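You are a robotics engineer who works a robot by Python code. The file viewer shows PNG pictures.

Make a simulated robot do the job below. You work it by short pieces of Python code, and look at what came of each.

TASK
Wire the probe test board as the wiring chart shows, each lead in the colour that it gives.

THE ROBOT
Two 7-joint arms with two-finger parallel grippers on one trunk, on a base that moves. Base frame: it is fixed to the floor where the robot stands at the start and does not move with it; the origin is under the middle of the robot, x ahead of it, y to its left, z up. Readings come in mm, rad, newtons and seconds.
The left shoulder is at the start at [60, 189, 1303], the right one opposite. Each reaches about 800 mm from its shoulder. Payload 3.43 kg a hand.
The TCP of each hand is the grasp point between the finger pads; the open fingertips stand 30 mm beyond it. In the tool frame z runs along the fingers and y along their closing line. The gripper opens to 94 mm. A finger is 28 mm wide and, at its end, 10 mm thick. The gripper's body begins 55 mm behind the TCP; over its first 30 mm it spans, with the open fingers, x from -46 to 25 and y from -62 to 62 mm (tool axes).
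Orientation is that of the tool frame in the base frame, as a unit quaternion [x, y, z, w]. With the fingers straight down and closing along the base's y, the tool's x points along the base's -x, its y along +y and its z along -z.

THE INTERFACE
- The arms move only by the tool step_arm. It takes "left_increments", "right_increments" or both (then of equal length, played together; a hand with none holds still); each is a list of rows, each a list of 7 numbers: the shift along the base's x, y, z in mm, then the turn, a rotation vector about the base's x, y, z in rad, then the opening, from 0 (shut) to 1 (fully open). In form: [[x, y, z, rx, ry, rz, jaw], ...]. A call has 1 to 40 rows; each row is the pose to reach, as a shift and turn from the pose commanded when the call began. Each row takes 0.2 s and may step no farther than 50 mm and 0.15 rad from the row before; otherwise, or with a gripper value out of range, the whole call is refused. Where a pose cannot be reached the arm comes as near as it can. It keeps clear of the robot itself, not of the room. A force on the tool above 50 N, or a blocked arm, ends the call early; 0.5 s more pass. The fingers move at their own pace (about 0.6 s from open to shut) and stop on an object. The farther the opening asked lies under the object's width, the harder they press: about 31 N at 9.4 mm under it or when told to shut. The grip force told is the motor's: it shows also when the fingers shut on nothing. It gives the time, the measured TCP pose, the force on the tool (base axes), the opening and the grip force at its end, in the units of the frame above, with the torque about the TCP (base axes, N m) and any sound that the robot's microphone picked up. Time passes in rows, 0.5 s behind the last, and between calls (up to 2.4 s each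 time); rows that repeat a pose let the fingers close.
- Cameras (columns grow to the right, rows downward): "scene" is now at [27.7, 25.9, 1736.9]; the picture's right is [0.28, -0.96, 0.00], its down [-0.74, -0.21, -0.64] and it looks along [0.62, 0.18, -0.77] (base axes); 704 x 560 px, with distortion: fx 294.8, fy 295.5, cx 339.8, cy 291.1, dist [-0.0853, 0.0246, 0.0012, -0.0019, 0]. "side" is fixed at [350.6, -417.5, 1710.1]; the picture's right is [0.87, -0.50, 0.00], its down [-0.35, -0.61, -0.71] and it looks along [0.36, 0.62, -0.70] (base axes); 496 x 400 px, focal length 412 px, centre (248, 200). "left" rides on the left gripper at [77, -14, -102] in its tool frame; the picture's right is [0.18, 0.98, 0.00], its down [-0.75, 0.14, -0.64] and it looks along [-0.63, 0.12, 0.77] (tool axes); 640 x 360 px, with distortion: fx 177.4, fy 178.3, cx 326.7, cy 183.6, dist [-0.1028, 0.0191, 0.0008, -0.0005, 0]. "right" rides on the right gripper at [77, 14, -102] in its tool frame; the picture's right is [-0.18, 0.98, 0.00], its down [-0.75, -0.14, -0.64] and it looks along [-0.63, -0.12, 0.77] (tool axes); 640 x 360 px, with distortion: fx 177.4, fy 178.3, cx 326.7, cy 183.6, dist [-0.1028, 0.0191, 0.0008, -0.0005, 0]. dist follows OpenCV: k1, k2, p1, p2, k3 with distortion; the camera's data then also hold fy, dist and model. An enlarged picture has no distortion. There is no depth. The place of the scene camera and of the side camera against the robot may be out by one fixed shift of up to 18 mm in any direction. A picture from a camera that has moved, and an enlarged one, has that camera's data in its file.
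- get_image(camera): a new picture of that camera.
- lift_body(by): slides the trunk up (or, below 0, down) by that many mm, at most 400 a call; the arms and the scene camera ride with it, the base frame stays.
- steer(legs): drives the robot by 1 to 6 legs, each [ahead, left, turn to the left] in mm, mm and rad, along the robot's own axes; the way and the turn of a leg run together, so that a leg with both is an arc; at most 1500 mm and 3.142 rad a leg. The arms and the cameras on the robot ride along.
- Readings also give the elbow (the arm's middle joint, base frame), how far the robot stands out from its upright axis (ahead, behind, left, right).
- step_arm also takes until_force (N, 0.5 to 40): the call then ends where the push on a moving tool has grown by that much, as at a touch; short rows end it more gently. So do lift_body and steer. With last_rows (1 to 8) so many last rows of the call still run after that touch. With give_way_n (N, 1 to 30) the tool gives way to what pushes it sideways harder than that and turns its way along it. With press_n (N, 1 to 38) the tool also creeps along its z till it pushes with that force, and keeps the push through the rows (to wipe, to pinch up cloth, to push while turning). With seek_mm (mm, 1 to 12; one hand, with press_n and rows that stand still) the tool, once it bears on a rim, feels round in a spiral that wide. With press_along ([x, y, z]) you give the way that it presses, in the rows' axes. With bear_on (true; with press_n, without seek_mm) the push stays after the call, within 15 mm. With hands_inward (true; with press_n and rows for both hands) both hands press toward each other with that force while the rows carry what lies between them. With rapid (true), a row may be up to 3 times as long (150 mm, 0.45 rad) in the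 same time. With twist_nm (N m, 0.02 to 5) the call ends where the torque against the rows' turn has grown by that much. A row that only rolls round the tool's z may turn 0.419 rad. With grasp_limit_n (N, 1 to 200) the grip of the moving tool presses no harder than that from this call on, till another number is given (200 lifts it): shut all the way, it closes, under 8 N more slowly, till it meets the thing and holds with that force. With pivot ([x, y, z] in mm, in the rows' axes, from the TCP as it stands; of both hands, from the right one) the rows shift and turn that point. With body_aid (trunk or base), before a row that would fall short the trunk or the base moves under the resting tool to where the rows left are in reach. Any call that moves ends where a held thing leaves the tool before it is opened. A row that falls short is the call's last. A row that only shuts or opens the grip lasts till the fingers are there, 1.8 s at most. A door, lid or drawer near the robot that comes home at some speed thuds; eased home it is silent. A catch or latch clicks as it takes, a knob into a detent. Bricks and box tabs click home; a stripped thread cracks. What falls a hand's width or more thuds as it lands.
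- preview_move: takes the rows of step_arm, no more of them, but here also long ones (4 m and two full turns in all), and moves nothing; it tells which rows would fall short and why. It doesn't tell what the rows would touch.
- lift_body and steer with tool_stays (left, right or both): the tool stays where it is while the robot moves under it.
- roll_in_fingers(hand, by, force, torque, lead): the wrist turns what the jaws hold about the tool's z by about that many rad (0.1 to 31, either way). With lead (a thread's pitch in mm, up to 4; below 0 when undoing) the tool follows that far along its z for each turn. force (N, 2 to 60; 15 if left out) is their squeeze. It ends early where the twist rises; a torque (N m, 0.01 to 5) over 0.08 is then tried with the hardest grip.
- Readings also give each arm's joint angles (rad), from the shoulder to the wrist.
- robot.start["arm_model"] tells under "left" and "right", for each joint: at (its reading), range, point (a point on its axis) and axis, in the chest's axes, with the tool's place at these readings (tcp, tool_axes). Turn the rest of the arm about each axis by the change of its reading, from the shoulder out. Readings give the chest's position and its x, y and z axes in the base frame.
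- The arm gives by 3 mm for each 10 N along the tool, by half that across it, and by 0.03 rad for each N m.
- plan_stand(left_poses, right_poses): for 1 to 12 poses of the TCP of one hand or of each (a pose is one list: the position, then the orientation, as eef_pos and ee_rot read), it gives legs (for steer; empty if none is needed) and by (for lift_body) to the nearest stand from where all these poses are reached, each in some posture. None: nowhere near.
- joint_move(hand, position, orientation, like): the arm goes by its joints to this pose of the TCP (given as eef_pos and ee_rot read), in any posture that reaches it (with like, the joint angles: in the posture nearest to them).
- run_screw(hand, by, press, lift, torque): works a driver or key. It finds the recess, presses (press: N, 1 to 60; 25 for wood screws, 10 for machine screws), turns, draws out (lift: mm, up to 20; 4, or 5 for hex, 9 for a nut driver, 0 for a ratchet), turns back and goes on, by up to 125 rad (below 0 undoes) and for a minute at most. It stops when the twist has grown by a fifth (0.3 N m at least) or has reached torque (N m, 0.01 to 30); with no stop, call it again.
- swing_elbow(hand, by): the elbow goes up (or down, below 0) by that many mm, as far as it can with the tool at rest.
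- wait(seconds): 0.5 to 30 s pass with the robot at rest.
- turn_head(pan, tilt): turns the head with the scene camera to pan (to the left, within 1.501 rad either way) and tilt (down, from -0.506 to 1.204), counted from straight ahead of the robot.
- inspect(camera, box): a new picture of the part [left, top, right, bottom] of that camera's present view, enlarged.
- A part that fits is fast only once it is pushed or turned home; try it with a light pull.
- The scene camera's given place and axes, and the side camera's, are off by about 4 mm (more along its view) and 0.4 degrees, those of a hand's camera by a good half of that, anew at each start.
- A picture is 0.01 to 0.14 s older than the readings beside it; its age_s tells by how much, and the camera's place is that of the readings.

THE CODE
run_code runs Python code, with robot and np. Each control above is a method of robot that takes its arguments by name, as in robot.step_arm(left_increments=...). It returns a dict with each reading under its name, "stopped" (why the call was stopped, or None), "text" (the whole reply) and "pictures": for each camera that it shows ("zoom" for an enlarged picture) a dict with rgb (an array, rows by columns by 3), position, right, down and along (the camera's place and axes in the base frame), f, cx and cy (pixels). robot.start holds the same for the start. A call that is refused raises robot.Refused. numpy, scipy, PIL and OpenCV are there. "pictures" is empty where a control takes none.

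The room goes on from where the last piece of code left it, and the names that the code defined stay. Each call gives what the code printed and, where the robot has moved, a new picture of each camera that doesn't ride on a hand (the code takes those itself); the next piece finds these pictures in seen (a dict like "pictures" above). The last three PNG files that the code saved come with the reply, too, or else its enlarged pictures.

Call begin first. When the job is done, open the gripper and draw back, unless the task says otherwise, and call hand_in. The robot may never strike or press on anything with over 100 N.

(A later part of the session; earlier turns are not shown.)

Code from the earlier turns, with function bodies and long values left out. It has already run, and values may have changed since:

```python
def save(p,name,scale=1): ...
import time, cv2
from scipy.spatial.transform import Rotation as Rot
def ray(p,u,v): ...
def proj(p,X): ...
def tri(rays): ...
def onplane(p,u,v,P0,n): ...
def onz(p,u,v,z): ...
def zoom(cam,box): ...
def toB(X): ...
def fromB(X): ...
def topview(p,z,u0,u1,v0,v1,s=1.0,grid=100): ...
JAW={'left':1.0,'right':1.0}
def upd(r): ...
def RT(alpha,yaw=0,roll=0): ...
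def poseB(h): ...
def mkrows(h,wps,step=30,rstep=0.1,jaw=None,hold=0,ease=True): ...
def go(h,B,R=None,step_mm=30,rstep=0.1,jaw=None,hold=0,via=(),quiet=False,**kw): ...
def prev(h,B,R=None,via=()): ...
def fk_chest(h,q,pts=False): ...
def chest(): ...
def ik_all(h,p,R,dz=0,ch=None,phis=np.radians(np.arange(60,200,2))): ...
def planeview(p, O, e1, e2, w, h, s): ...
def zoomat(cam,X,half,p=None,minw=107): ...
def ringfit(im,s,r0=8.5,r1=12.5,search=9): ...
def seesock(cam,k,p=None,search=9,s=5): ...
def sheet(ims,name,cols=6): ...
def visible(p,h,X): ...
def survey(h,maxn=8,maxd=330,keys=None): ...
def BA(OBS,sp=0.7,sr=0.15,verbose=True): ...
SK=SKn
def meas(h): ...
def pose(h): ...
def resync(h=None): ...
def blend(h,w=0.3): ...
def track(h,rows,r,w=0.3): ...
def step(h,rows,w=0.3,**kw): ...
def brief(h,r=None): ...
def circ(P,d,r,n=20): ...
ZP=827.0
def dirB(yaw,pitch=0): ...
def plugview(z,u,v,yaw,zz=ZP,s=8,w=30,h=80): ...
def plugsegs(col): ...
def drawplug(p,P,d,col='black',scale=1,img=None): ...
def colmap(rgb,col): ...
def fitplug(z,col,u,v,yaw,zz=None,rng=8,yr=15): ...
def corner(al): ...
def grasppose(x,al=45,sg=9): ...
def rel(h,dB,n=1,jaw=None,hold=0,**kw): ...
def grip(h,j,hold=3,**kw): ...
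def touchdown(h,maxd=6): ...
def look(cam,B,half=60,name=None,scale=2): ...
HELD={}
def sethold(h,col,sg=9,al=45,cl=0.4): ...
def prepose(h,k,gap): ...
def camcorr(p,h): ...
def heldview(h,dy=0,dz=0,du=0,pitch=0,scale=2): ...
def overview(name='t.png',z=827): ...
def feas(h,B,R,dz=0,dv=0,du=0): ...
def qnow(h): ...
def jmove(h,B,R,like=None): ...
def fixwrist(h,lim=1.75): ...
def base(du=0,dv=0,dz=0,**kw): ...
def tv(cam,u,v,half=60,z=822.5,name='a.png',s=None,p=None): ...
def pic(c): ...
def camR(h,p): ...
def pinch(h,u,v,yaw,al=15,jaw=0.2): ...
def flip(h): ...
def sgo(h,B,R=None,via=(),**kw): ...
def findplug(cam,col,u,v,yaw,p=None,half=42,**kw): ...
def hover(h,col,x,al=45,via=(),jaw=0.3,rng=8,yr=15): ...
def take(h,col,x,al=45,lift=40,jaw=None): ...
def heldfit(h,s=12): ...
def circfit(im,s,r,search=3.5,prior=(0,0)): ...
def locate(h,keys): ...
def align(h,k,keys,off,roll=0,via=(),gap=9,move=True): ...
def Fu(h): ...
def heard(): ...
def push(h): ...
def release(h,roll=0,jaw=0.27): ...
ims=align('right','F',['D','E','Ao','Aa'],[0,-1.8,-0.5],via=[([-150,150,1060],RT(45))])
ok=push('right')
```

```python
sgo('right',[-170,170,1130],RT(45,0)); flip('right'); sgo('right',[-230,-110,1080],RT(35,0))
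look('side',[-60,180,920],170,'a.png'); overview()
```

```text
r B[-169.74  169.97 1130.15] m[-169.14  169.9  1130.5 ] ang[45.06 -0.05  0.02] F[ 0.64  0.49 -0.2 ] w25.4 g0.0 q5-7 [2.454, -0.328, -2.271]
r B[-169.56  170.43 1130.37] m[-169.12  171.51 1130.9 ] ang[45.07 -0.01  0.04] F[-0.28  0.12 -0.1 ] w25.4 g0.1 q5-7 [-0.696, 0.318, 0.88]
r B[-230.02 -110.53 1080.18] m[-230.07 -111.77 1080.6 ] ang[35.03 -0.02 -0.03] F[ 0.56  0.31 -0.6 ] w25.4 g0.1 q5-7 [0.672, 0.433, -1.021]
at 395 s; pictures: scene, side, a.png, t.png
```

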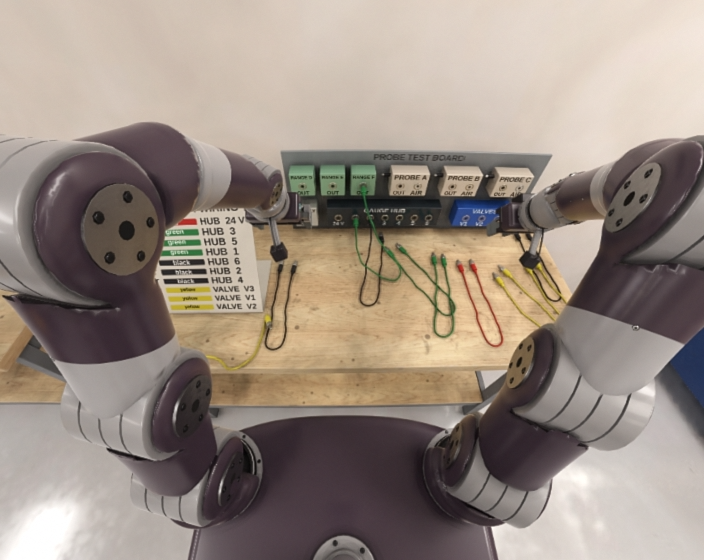

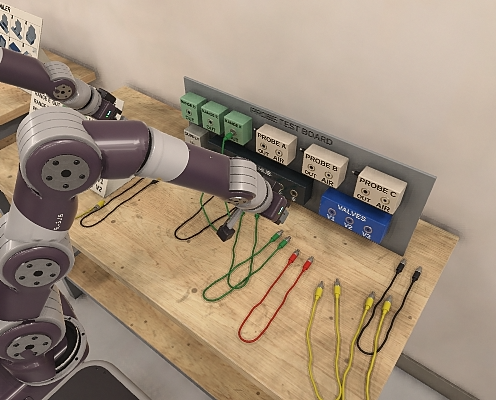

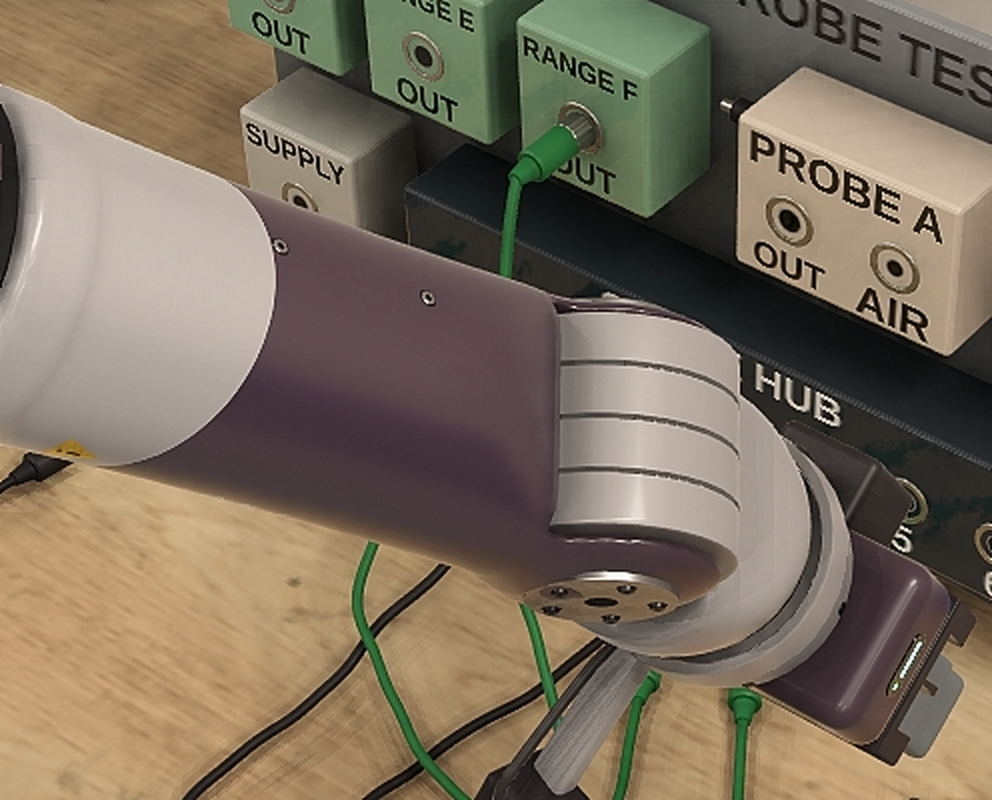

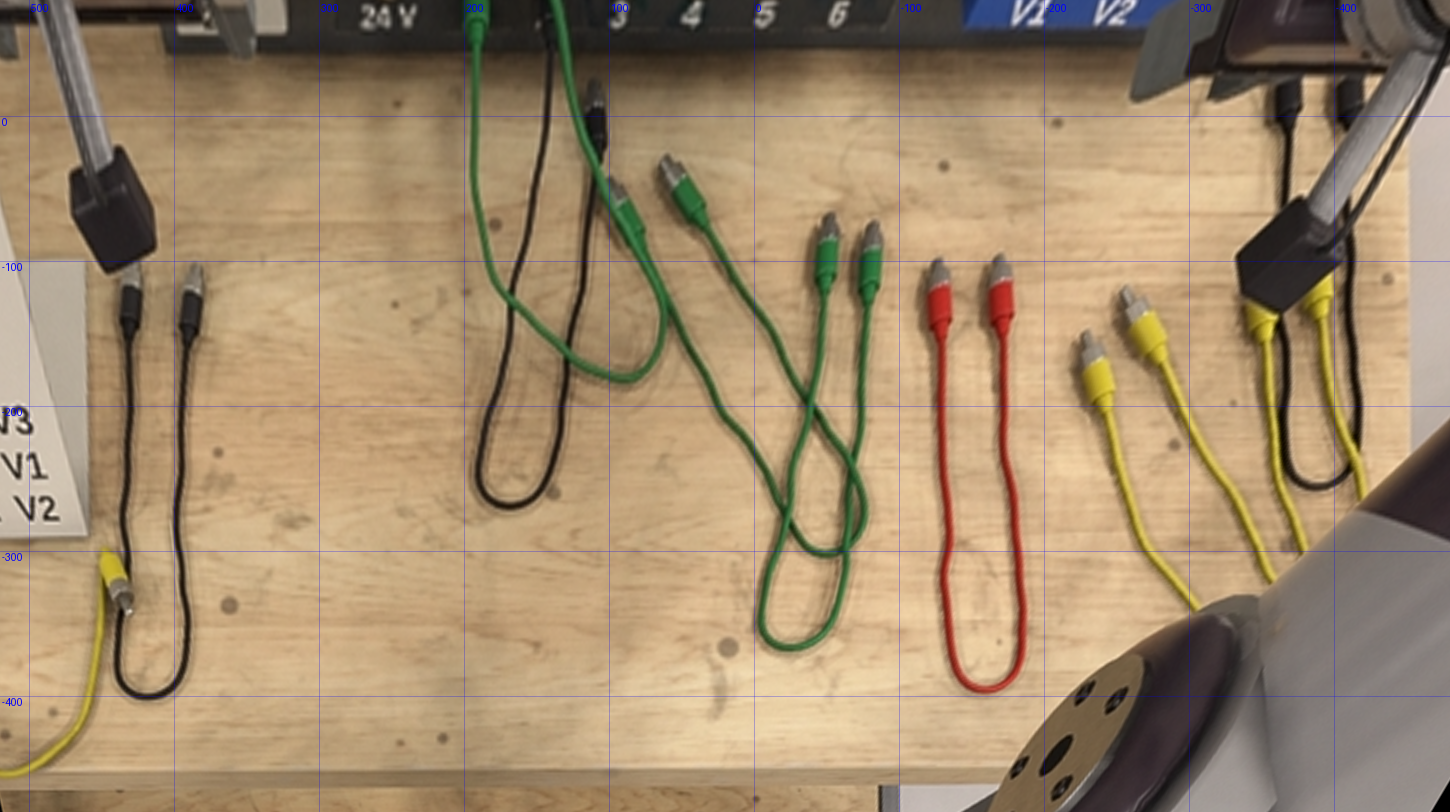

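```python
sgo('right',[-230,0,1080],RT(35,0),jaw=0.3); sgo('left',[-250,370,1080],RT(35,0),jaw=0.3)
base(dv=-320)
a=hover('right','red',[-132,-170,1])
b=findplug('right','red',-135,-127,2)
sheet([a[2],b[2]],'s.png')
```

```text
r B[-230.49   -0.23 1080.15] m[-231.65   -0.78 1080.5 ] ang[35.07 -0.02 -0.03] F[-0.37  0.15 -0.9 ] w28.6 g0.1 q5-7 [0.382, 0.271, -0.515]
l B[-249.9   370.24 1079.61] m[-249.67  370.82 1078.7 ] ang[34.97 -0.05  0.03] F[ 0.26  0.11 -0.1 ] w28.2 g0.0 q5-7 [-0.466, 0.26, 0.62]
steer None
base [-743.46  -72.56 1099.1 ] 0.387
l B[-248.38   49.69 1079.2 ] m[-248.38   49.69 1079.2 ] ang[34.88 -0.29  0.02] F[-0.23  0.01  0.01] w28.2 g0.1 q5-7 [-0.463, 0.26, 0.614]
r B[-231.73 -322.1  1080.1 ] m[-231.73 -322.1  1080.1 ] ang[35.12 -0.18 -0.06] F[ 0.15 -0.11  0.16] w28.6 g0.1 q5-7 [0.382, 0.272, -0.513]
r B[-140.83 -170.18  911.06] m[-140.87 -170.23  911.4 ] ang[44.94  1.09  0.01] F[0.61 0.38 0.21] w28.6 g0.1 q5-7 [0.787, -0.194, -0.639]
  find right red [-133.14 -164.69    2.52] 0.91
  find right red [-135.67 -122.71    3.4 ] 0.9
at 403 s; pictures: scene, side, s.png
```

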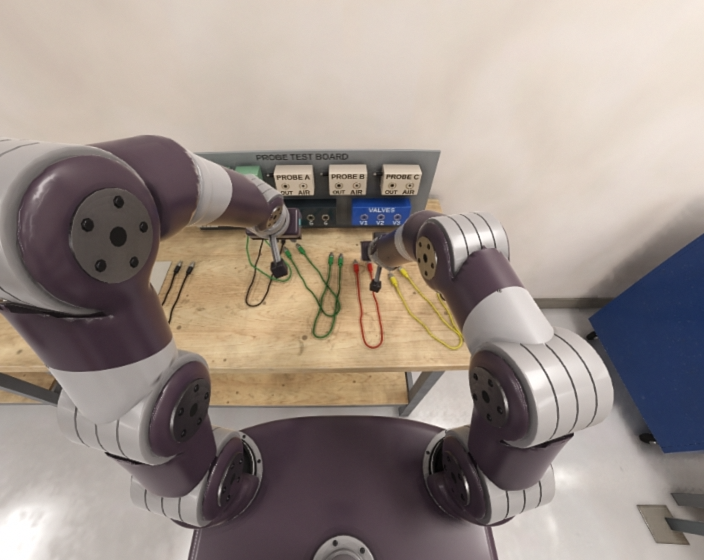

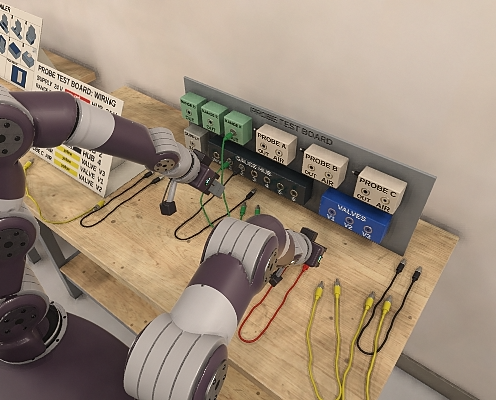

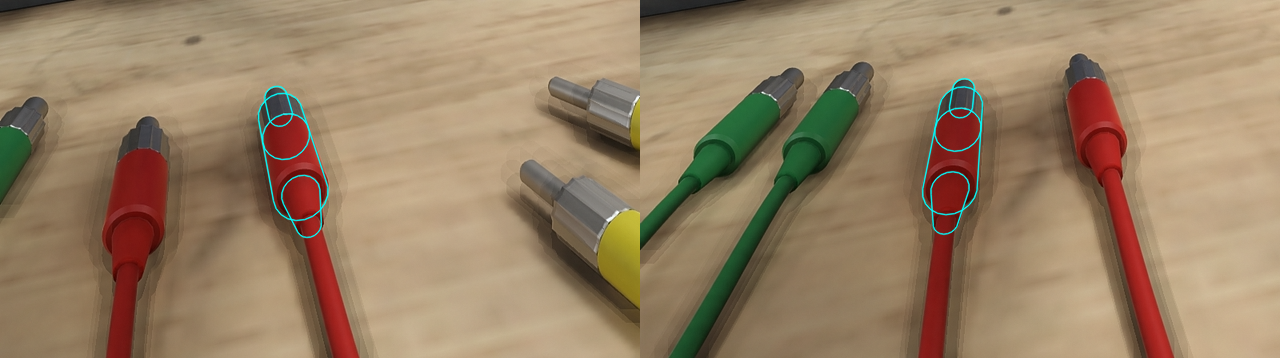

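```python
v1=take('right','red',a[0])
sgo('right',[-200,-310,1030],RT(45,0),via=[([-170,-190,970],RT(45,0))],step_mm=15)
b=hover('left','red',b[0],via=[([-170,-100,1000],RT(45,0))],rng=14,yr=25)
sheet([v1,b[2]],'s.png')
```

```text
touch True 0.3
r B[-147.2  -165.91  891.43] m[-147.13 -166.01  891.5 ] ang[45.05  2.65 -0.05] F[ 0.33  1.05 -0.2 ] w13.3 g30.7 q5-7 [0.661, -0.202, -0.527]
  heldfit dv -1.85 dz 1.05 sc 5.3
r B[-199.82 -310.06 1029.46] m[-199.39 -310.18 1028.2 ] ang[45.03 -0.03  0.05] F[-0.21 -0.24 -0.9 ] w13.3 g31.3 q5-7 [0.737, 0.152, -0.827]
l B[-144.97 -123.77  910.94] m[-146.15 -125.05  911.  ] ang[45.03  3.33 -0.05] F[ 0.09 -0.67 -0.76] w28.2 g0.1 q5-7 [-1.667, 0.426, 2.149]
  find left red [ 27.33 -87.71 -83.6 ] 0.0
at 417 s; pictures: scene, side, s.png
```

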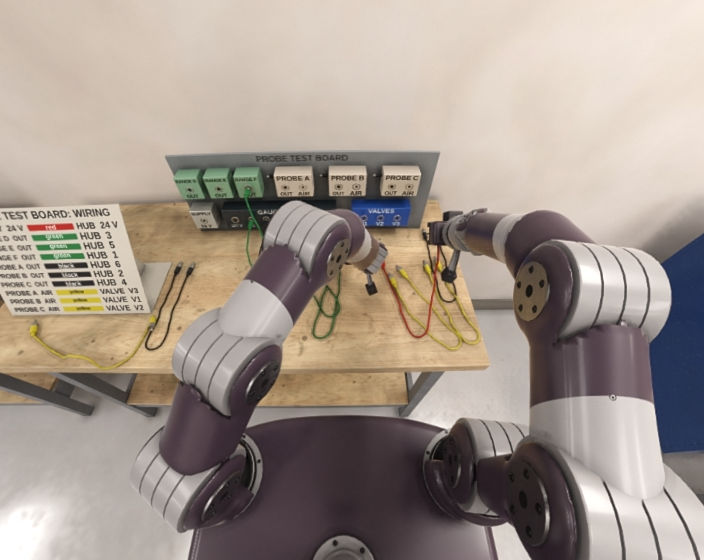

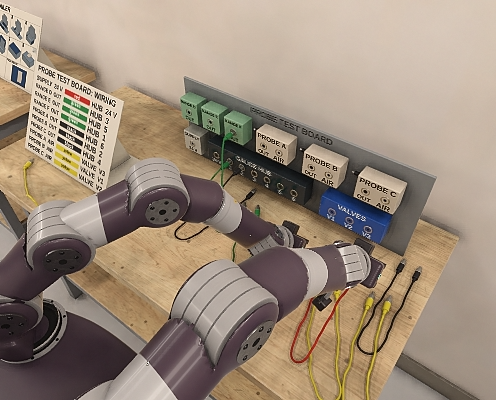

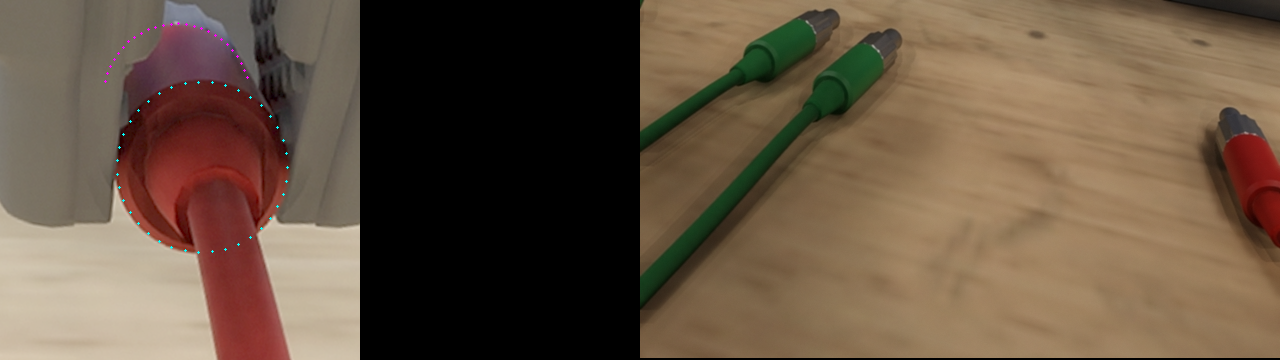

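```python
def coarse(cam,col,u,v,half=130):
    z=zoomat(cam,fromB([u,v,ZP]),half*.8,minw=107 if cam in('left','right') else 118 if cam=='scene' else 83)
    if cam in('left','right'): z=camcorr(z,cam)
    s=2; im=np.array(topview(z,ZP,u-half,u+half,v-half,v+half,s,0)); valid=im.sum(2)>0
    im2=im.copy(); im2[~valid]=np.median(im[valid],0); c,m=colmap(im2,col)
    M=cv2.morphologyEx(((c>0)&valid).astype(np.uint8),cv2.MORPH_OPEN,cv2.getStructuringElement(cv2.MORPH_ELLIPSE,(23,23)))
    n,lab,st,cen=cv2.connectedComponentsWithStats(M); out=[]
    for i in range(1,n):
        if st[i,4]>5000: continue
        uu,vv=u+half-cen[i,1]/s,v+half-cen[i,0]/s; out.append((np.hypot(uu-u,vv-v),uu,vv))
    res=[]
    for _,uu,vv in sorted(out)[:3]:
        c,m=colmap(z['rgb'],col); best=None
        for yaw in range(-180,180,15):
            for du in (-6,-3,0):
                d=dirB(yaw); Mm=drawplug(z,fromB([uu+du,vv,ZP])-11.5*d,d,col); sc=(float((Mm[...,0]*c).sum())+float((Mm[...,1]*m).sum()))/(Mm.sum()+1.)
                if best is None or sc>best[0]: best=(sc,uu+du,vv,yaw)
        res.append(np.array(best[1:])); print('  coarse',res[-1],round(best[0],2))
    return res
c=coarse('left','red',-135,-170)
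sgo('right',[-200,-370,1030],RT(45,0),step_mm=15)
c=coarse('left','red',-135,-190)
b=hover('left','red',c[0])
sheet([b[2]],'s.png')
```

```text
coarse [-113.17 -205.45    0.  ] 0.73
r B[-199.67 -370.4  1029.73] m[-198.9  -371.35 1029.1 ] ang[45.02  0.05 -0.02] F[ 1.08 -0.01 -0.6 ] w13.3 g31.3 q5-7 [0.993, 0.258, -1.197]
  coarse [-113.88 -199.59    0.  ] 0.76
l B[-123.24 -200.    910.58] m[-124.5  -200.95  909.8 ] ang[44.96  0.02  0.01] F[ 0.28 -0.2  -0.02] w28.2 g0.1 q5-7 [-1.288, 0.463, 1.754]
  find left red [-110.67 -199.24    2.54] 0.92
at 420 s; pictures: scene, side, s.png
```

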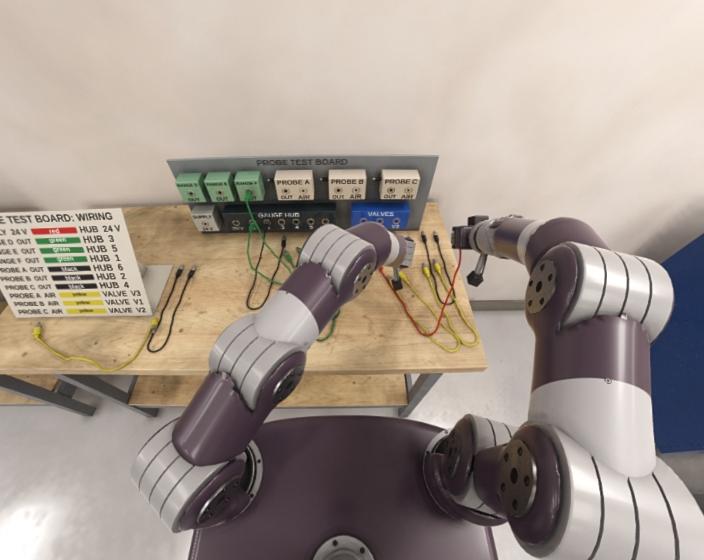

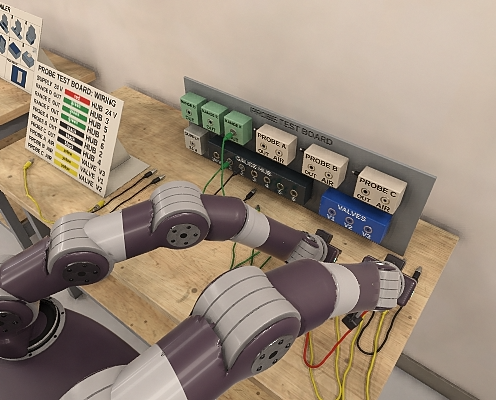

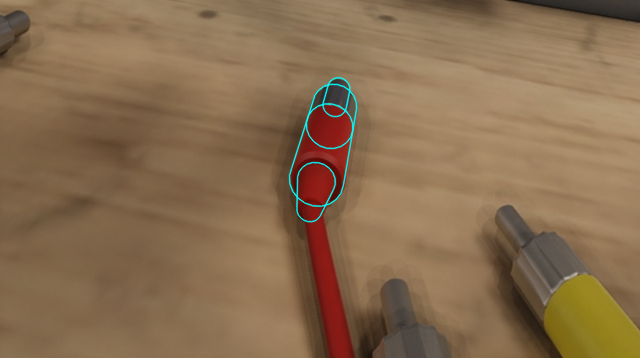

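```python
def go2(BL,RL,BR,RR,step_mm=20,rstep=0.08,hold=1,**kw):
    P={'left':(fromB(BL),RL),'right':(fromB(BR),RR)}; n=1
    for h in P:
        p,R=pose(h); n=max(n,int(np.ceil(max(np.linalg.norm(P[h][0]-p)/step_mm,np.linalg.norm(Rot.from_matrix(P[h][1]@R.T).as_rotvec())/rstep))))
    rows={}
    for h in P:
        p,R=pose(h); rv=Rot.from_matrix(P[h][1]@R.T).as_rotvec()
        rows[h]=[[float(x) for x in (*((P[h][0]-p)*i/n),*(rv*i/n),JAW[h])] for i in range(1,n+1)]; rows[h]+=[rows[h][-1]]*hold
    t=robot.preview_move(left_increments=rows['left'],right_increments=rows['right'])['text']
    if 'every row is in reach' not in t: raise Exception(t)
    r=upd(robot.step_arm(left_increments=rows['left'],right_increments=rows['right'],**kw))
    for h in P: track(h,rows[h],r); brief(h)
v1=take('left','red',b[0])
sgo('left',[-190,-170,1030],RT(45,0),step_mm=15)
go2([-260,-130,1150],RT(45),[-260,-340,1150],RT(45))
go2([-280,10,1160],RT(45),[-280,-200,1160],RT(45))
base(dv=330)
sheet([v1,heldfit('left')[1],heldfit('right')[1]],'s.png')
```

```text
touch True 0.6
l B[-125.47 -200.92  891.59] m[-125.29 -200.51  891.2 ] ang[44.89  2.61  0.  ] F[ 0.69 -0.94  0.3 ] w13.4 g30.8 q5-7 [-1.286, 0.494, 1.796]
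  heldfit dv -0.90 dz 1.30 sc 5.5
l B[-189.83 -169.8  1029.88] m[-189.44 -169.34 1029.6 ] ang[44.99  0.02  0.  ] F[-0.15 -0.37 -0.5 ] w13.4 g31.2 q5-7 [-1.251, 0.492, 1.737]
l B[-260.15 -129.7  1149.85] m[-260.51 -129.01 1149.5 ] ang[44.99  0.   -0.03] F[-0.02 -0.32 -0.4 ] w13.4 g31.2 q5-7 [-0.986, 0.597, 1.454]
r B[-260.04 -340.06 1150.21] m[-260.14 -340.19 1150.7 ] ang[45.04  0.02 -0.01] F[ 0.02  0.32 -0.8 ] w13.3 g31.0 q5-7 [0.698, 0.297, -0.869]
l B[-280.18    9.81 1160.33] m[-280.6     9.36 1161.1 ] ang[45.02 -0.03 -0.02] F[ 0.25 -0.43 -0.5 ] w13.4 g31.2 q5-7 [-0.93, 0.342, 1.183]
r B[-280.32 -199.6  1160.06] m[-281.08 -198.65 1160.2 ] ang[45.06 -0.02  0.  ] F[ 0.12 -1.02 -0.9 ] w13.3 g30.7 q5-7 [-0.646, 0.283, 0.796]
steer None
base [-743.28  255.53 1122.9 ] 0.391
l B[-278.85  338.86 1161.2 ] m[-278.85  338.86 1161.2 ] ang[44.97  0.06  0.01] F[-0.09 -0.25 -0.07] w13.4 g30.8 q5-7 [-0.927, 0.34, 1.18]
r B[-279.5   127.57 1160.6 ] m[-279.5   127.57 1160.6 ] ang[45.06 -0.1  -0.07] F[ 0.14 -0.16 -0.31] w13.3 g31.2 q5-7 [-0.646, 0.284, 0.794]
  heldfit dv -0.90 dz 1.45 sc 5.5
  heldfit dv -1.85 dz 1.05 sc 5.5
at 439 s; pictures: scene, side, s.png
```

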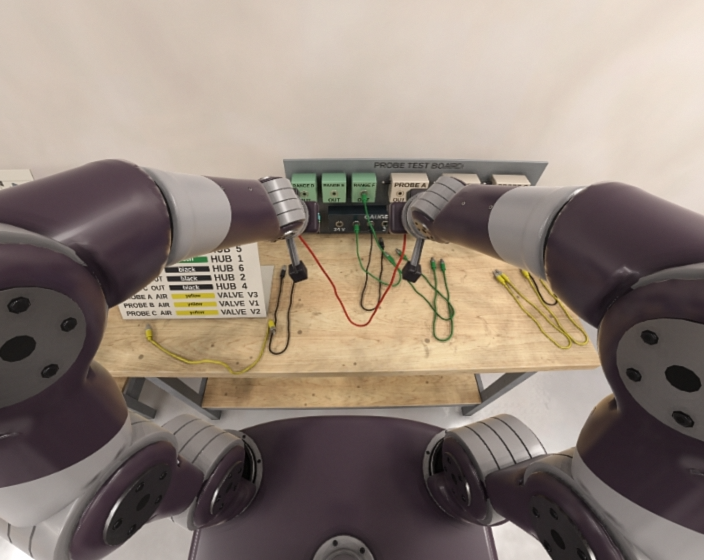

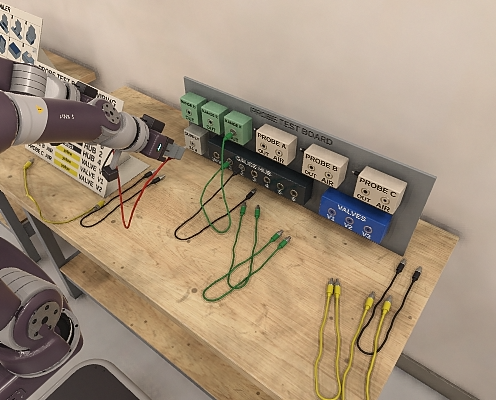

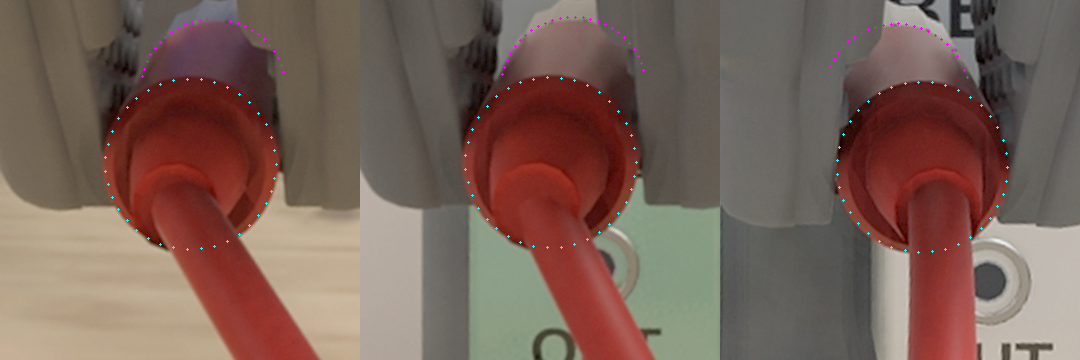

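```python
def offs(h):
    o=HELD[h]['off']
    if h=='left': dz=1.1+0.25*(o[2]-1.6); du=(o[2]-0.55-dz)/0.3
    else: dz=0.26+0.25*(o[2]-0.0); du=(o[2]+0.55-dz)/0.3
    return np.array([np.clip(du,-2,3),o[1],dz])
print(offs('left'),offs('right'))
go2([-170,350,1020],RT(45),[-230,160,1070],RT(45))
ims=align('left','S',['H24','H1','H3','H4'],offs('left')); sheet(ims,'s.png')
ok=push('left'); print(ok)
look('left',SK['S']-[20,0,0],35,'a.png')
```

```text
[-0.54 -0.9   1.06] [ 3.   -1.85  0.52]
l B[-169.96  350.07 1020.24] m[-169.86  350.25 1020.8 ] ang[44.99  0.   -0.03] F[-0.2  0.3 -0.2] w13.4 g31.6 q5-7 [-1.55, 0.176, 1.728]
r B[-229.73  160.49 1070.15] m[-229.08  161.64 1070.5 ] ang[45.02 -0.03 -0.02] F[-0.72  0.62 -0.3 ] w13.3 g31.1 q5-7 [-1.3, 0.222, 1.51]
l B[-49.24 353.56 928.04] m[-49.52 352.71 928.6 ] ang[44.99 -0.03 -0.02] F[ 0.48 -0.51 -0.31] w13.4 g30.9 q5-7 [-1.414, 0.131, 1.543]
  locate [-49.17 352.04 926.91] est [-49.24 353.56 928.04] {'H24': 0.05, 'H1': 0.05, 'H3': 0.04, 'H4': 0.11}
  err [0.06 1.87 0.93] ang [ 0.03 -0.05 -0.03]
  locate [-48.48 353.8  927.57] est [-48.69 354.74 928.83] {'H24': 0.03, 'H1': 0.03, 'H3': 0.05, 'H4': 0.01}
  err [-0.66  0.16  0.21] ang [0.02 0.03 0.03]
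  in 1.5 [-2.48 -0.08 -0.27] []
  in 3.5 [-3.75 -0.07  0.79] []
  in 6.0 [-5.24  0.34  0.31] []
  in 8.5 [-8.63  0.65  1.77] []
  in 11.0 [-11.68   0.46   2.16] []
  in 13.5 [-9.24  0.26  1.8 ] ['heard: snap']
  ! left off by [-4.91 -0.16 -1.43] [-0.02  0.5   0.18]
  in 16.0 [-14.35   0.43   1.87] []
  ! left off by [ 6.11 -0.05 -0.3 ] [-0.05 -0.47 -0.12]
  relaxed [-1.16  0.32  0.73]
  pull [ 3.58  0.53 -0.64] []
  locate [-30.69 354.13 927.74] est [-29.48 354.56 927.1 ] {'H24': 0.06, 'H1': 0.09, 'H3': 0.03}
  seated offset [-0.01 -1.07  1.07] heldfit [ 0.   -0.9   1.45] snap True
True
at 460 s; pictures: scene, side, s.png, a.png
```

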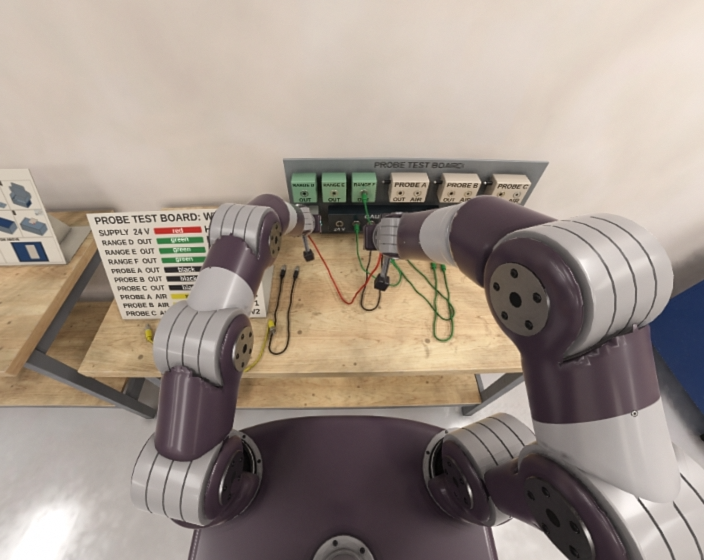

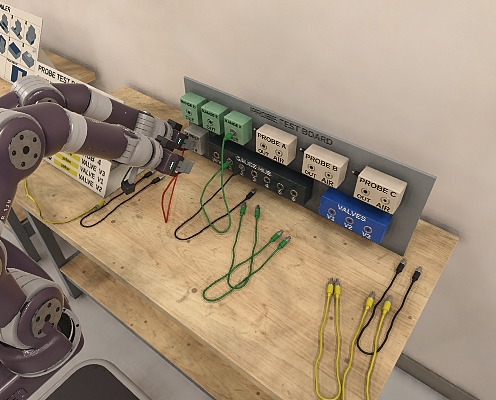

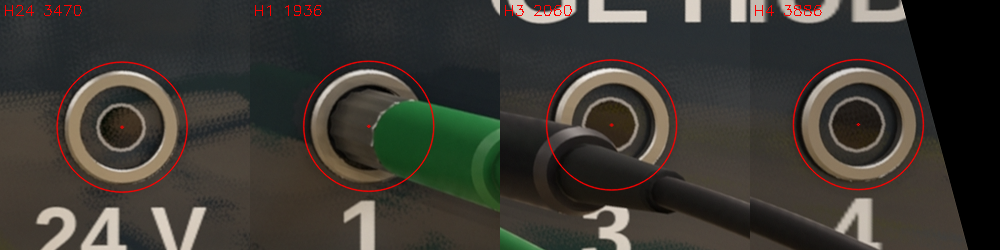

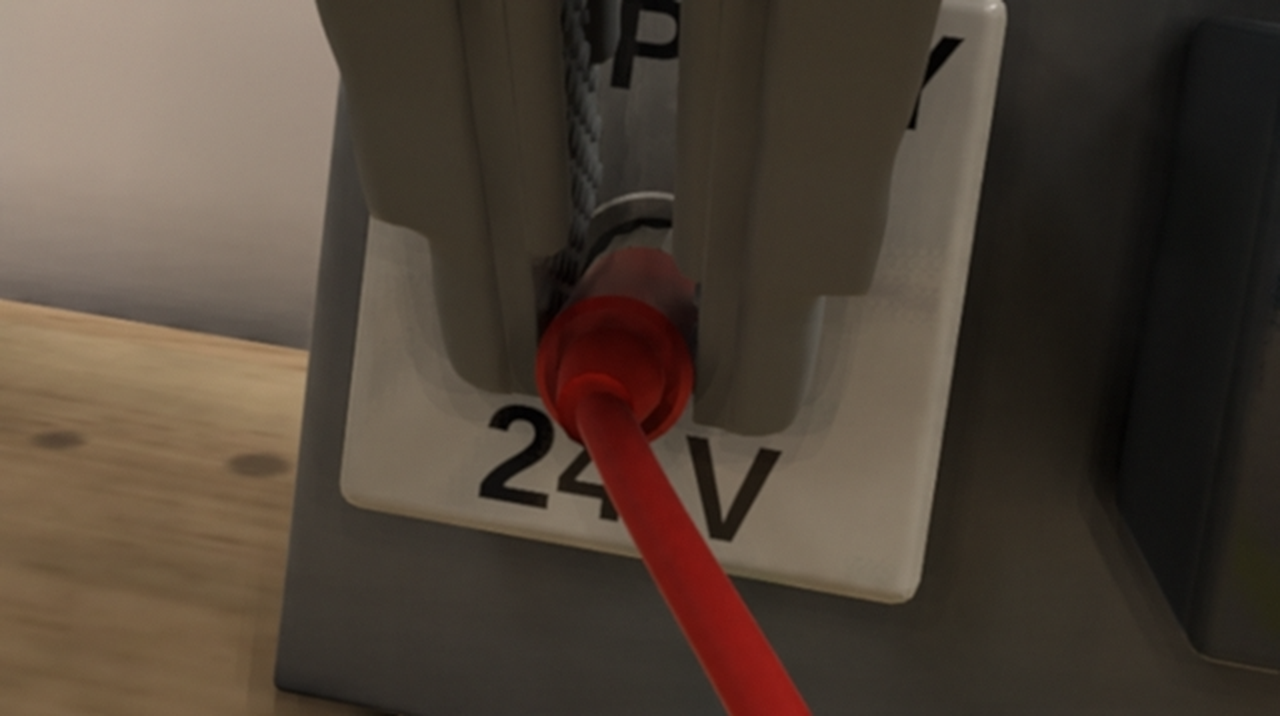

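```python
release('left'); sgo('left',[-300,420,1200],RT(40,0),via=[([-170,355,1130],RT(45))])
ims=align('right','H24',['S','H1','H2','H3'],offs('right'),via=[([-170,255,1000],RT(45))]); sheet(ims,'s.png')
ok=push('right'); print(ok)
look('right',SK['H24']-[20,0,0],35,'a.png')
```

```text
l B[-104.17  354.26  998.51] m[-103.99  353.98  998.9 ] ang[44.94  0.02  0.03] F[ 0.38 -0.91  0.5 ] w25.3 g0.0 q5-7 [-1.541, 0.143, 1.684]
l B[-300.28  419.85 1200.42] m[-300.93  419.48 1201.4 ] ang[40.01 -0.07 -0.01] F[ 0.91  0.38 -0.1 ] w25.3 g0.1 q5-7 [-0.134, 0.426, 0.192]
r B[-53.13 254.48 927.88] m[-54.   254.52 926.8 ] ang[45.02 -0.03 -0.02] F[ 0.55  0.08 -0.17] w13.3 g30.6 q5-7 [-1.065, 0.3, 1.312]
  locate [-51.38 254.43 928.17] est [-53.13 254.48 927.88] {'S': 0.44, 'H1': 0.09, 'H2': 0.07, 'H3': 0.4}
  err [-1.39  0.12  0.12] ang [0.01 0.05 0.09]
  in 1.5 [0.12 0.1  0.39] []
  in 3.5 [-1.37  1.    0.58] []
  in 6.0 [-3.19  0.79  1.49] []
  in 8.5 [-4.78  0.6   1.19] []
  in 11.0 [-8.87  0.92  1.29] []
  ! right off by [-5.49  0.66  0.92] [-0.21  0.46 -0.04]
  in 13.5 [-11.06   0.58   1.76] []
  in 16.0 [-8.94 -0.71  1.43] ['heard: snap']
  in 18.5 [-11.61   0.95   1.39] []
  ! right off by [ 5.21 -0.09 -1.8 ] [ 0.03 -0.38  0.04]
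  relaxed [-2.89  0.93  0.99]
  pull [2.14 0.79 0.17] []
  locate [-31.15 254.71 927.94] est [-32.47 255.01 926.9 ] {'S': 0.23, 'H1': 0.05, 'H2': 0.12, 'H3': 0.14}
  seated offset [ 0.4  -2.1   0.92] heldfit [ 0.   -1.85  1.05] snap True
True
at 486 s; pictures: scene, side, s.png, a.png
```

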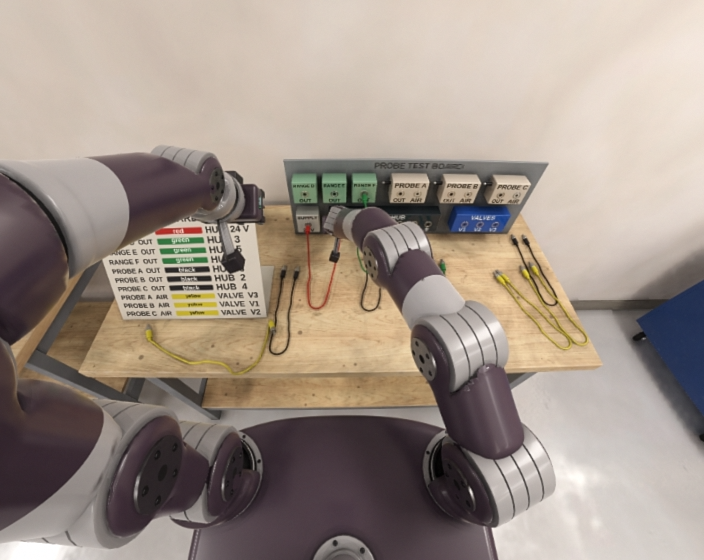

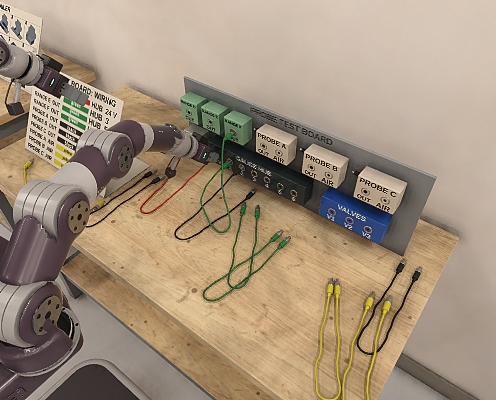

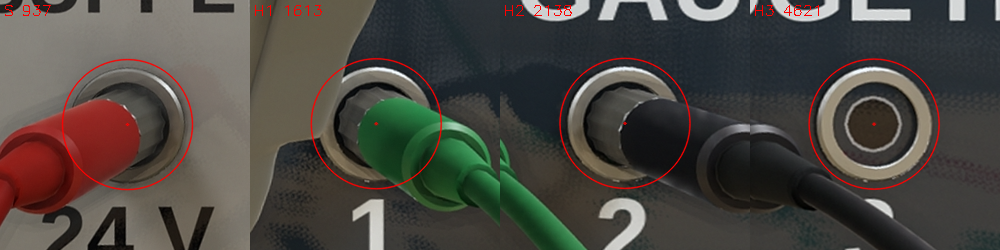

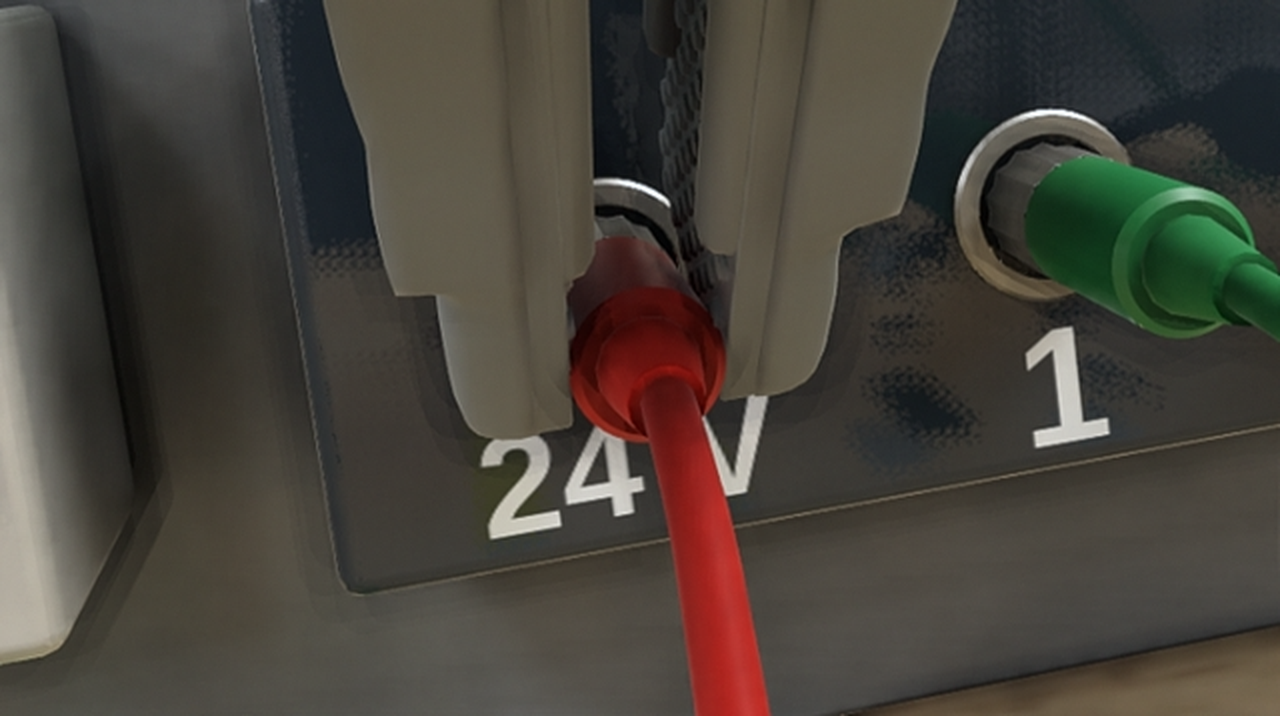

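```python
def offs(h):
    o=HELD[h]['off']
    if h=='left': dz=1.1+0.25*(o[2]-1.5); du=(o[2]-0.45-dz)/0.3*.8
    else: dz=0.3+0.6*o[2]; du=0.7
    return np.array([np.clip(du,-2,2),o[1],dz])
release('right'); sgo('right',[-230,-20,1100],RT(35,0),via=[([-220,250,1080],RT(45))],jaw=0.3)
sgo('left',[-280,330,1100],RT(35,0),jaw=0.26)
base(dv=-200)
a=hover('left','green',[-104,-47,-2],jaw=0.24)
b=findplug('left','green',-110,-78,-2,rng=4)
sheet([a[2],b[2]],'s.png'); look('side',[-170,50,860],190,'a.png')
```

```text
r B[-106.81  255.04  998.23] m[-106.53  255.54  998.9 ] ang[45.03 -0.1  -0.07] F[-0.3 -0.2 -0.4] w25.3 g0.1 q5-7 [-1.112, 0.323, 1.388]
r B[-230.19  -20.47 1100.03] m[-230.63  -21.56 1100.1 ] ang[35.02  0.04  0.06] F[ 0.02 -0.98  0.4 ] w28.2 g0.0 q5-7 [0.529, 0.302, -0.717]
l B[-280.41  330.21 1100.03] m[-281.37  330.7  1100.1 ] ang[35.07 -0.01 -0.  ] F[-0.48 -0.12  0.  ] w24.3 g0.1 q5-7 [-0.775, 0.309, 1.066]
steer None
base [-743.93   55.18 1123.8 ] 0.389
l B[-281.08  131.58 1101.  ] m[-281.08  131.58 1101.  ] ang[35.03 -0.03  0.03] F[-0.07 -0.08 -0.16] w24.3 g0.1 q5-7 [-0.77, 0.309, 1.059]
r B[-231.19 -220.11 1099.  ] m[-231.19 -220.11 1099.  ] ang[35.06  0.15  0.21] F[ 0.02  0.09 -0.36] w28.2 g0.0 q5-7 [0.529, 0.302, -0.719]
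l B[-113.36  -46.32  910.37] m[-114.63  -45.45  909.1 ] ang[45.02 -2.01  0.03] F[ 0.84 -0.69 -0.07] w22.9 g0.1 q5-7 [-1.375, 0.391, 1.773]
  find left green [-101.96  -44.86   -4.52] 0.88
  find left green [-109.01  -74.98   -3.88] 0.91
at 502 s; pictures: scene, side, s.png, a.png
```

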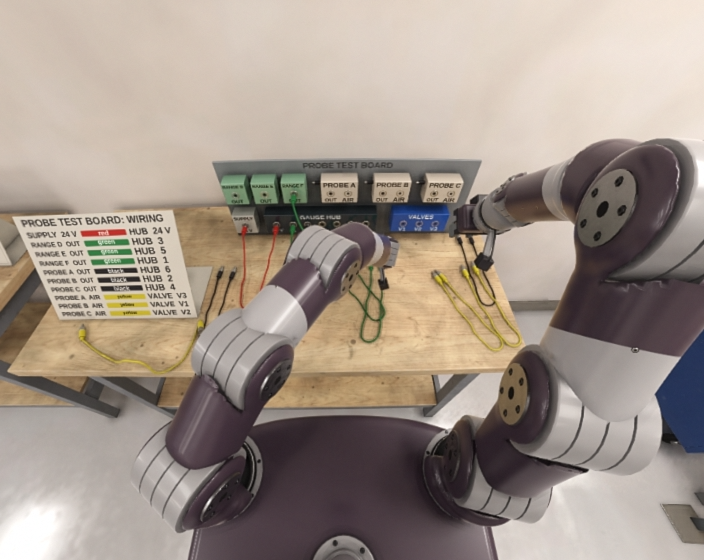

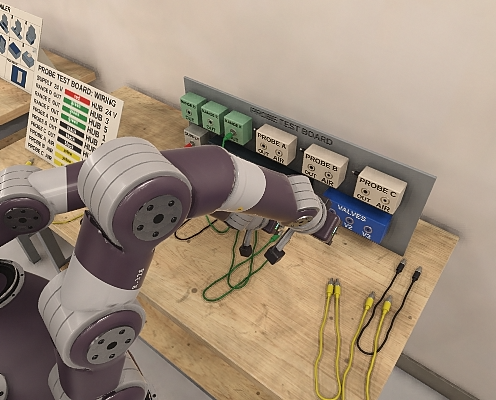

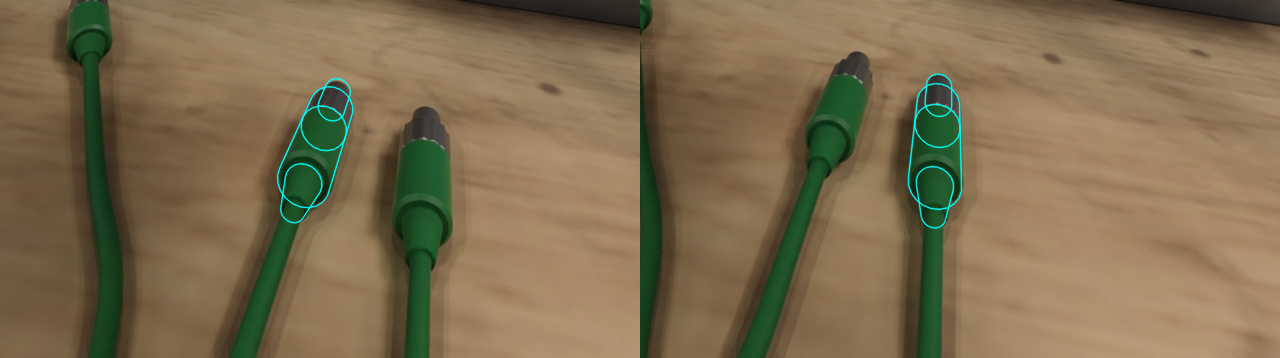

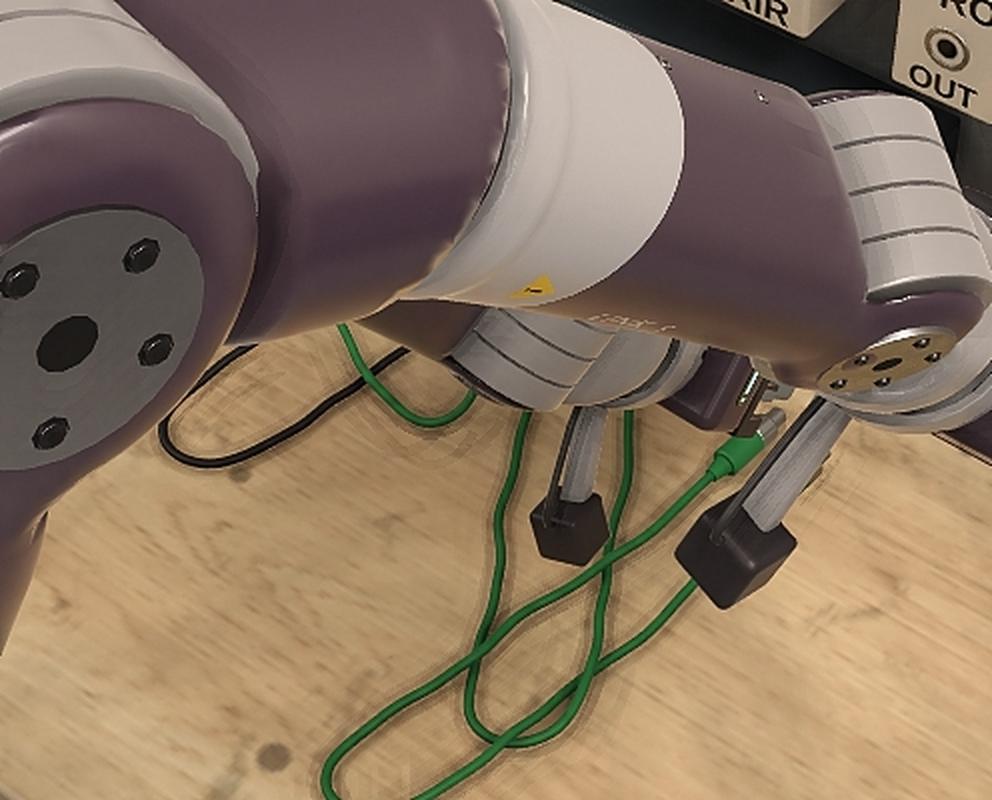

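```python
_take=take
def take(h,col,x,dv=2.0,**kw): return _take(h,col,np.array(x)+[0,dv,0],**kw)
sgo('right',[-200,-330,1050],RT(35,0))
v1=take('left','green',a[0],dv=2.8)
sgo('left',[-290,-30,1100],RT(45,0),via=[([-170,-40,1000],RT(45))],step_mm=12,hold=1)
look('side',[-230,0,880],190,'a.png'); look('scene',[-230,0,880],190,'b.png',1.5)
```

```text
r B[-200.01 -329.99 1049.97] m[-200.02 -329.95 1049.9 ] ang[35.03  0.05  0.1 ] F[ 0.06 -0.89  1.  ] w28.2 g0.1 q5-7 [0.798, 0.4, -1.173]
  touch True -0.2
l B[-115.85  -41.44  891.22] m[-115.49  -41.52  891.9 ] ang[45.15 -4.45 -0.06] F[0.62 0.18 0.2 ] w13.5 g31.1 q5-7 [-1.496, 0.346, 1.859]
  heldfit dv -0.90 dz 1.75 sc 4.2
l B[-290.1   -30.17 1100.12] m[-290.34  -30.56 1100.4 ] ang[44.98  0.04 -0.04] F[-0.11  0.26 -0.1 ] w13.5 g31.4 q5-7 [-1.148, 0.611, 1.735]
at 517 s; pictures: scene, side, a.png, b.png
```

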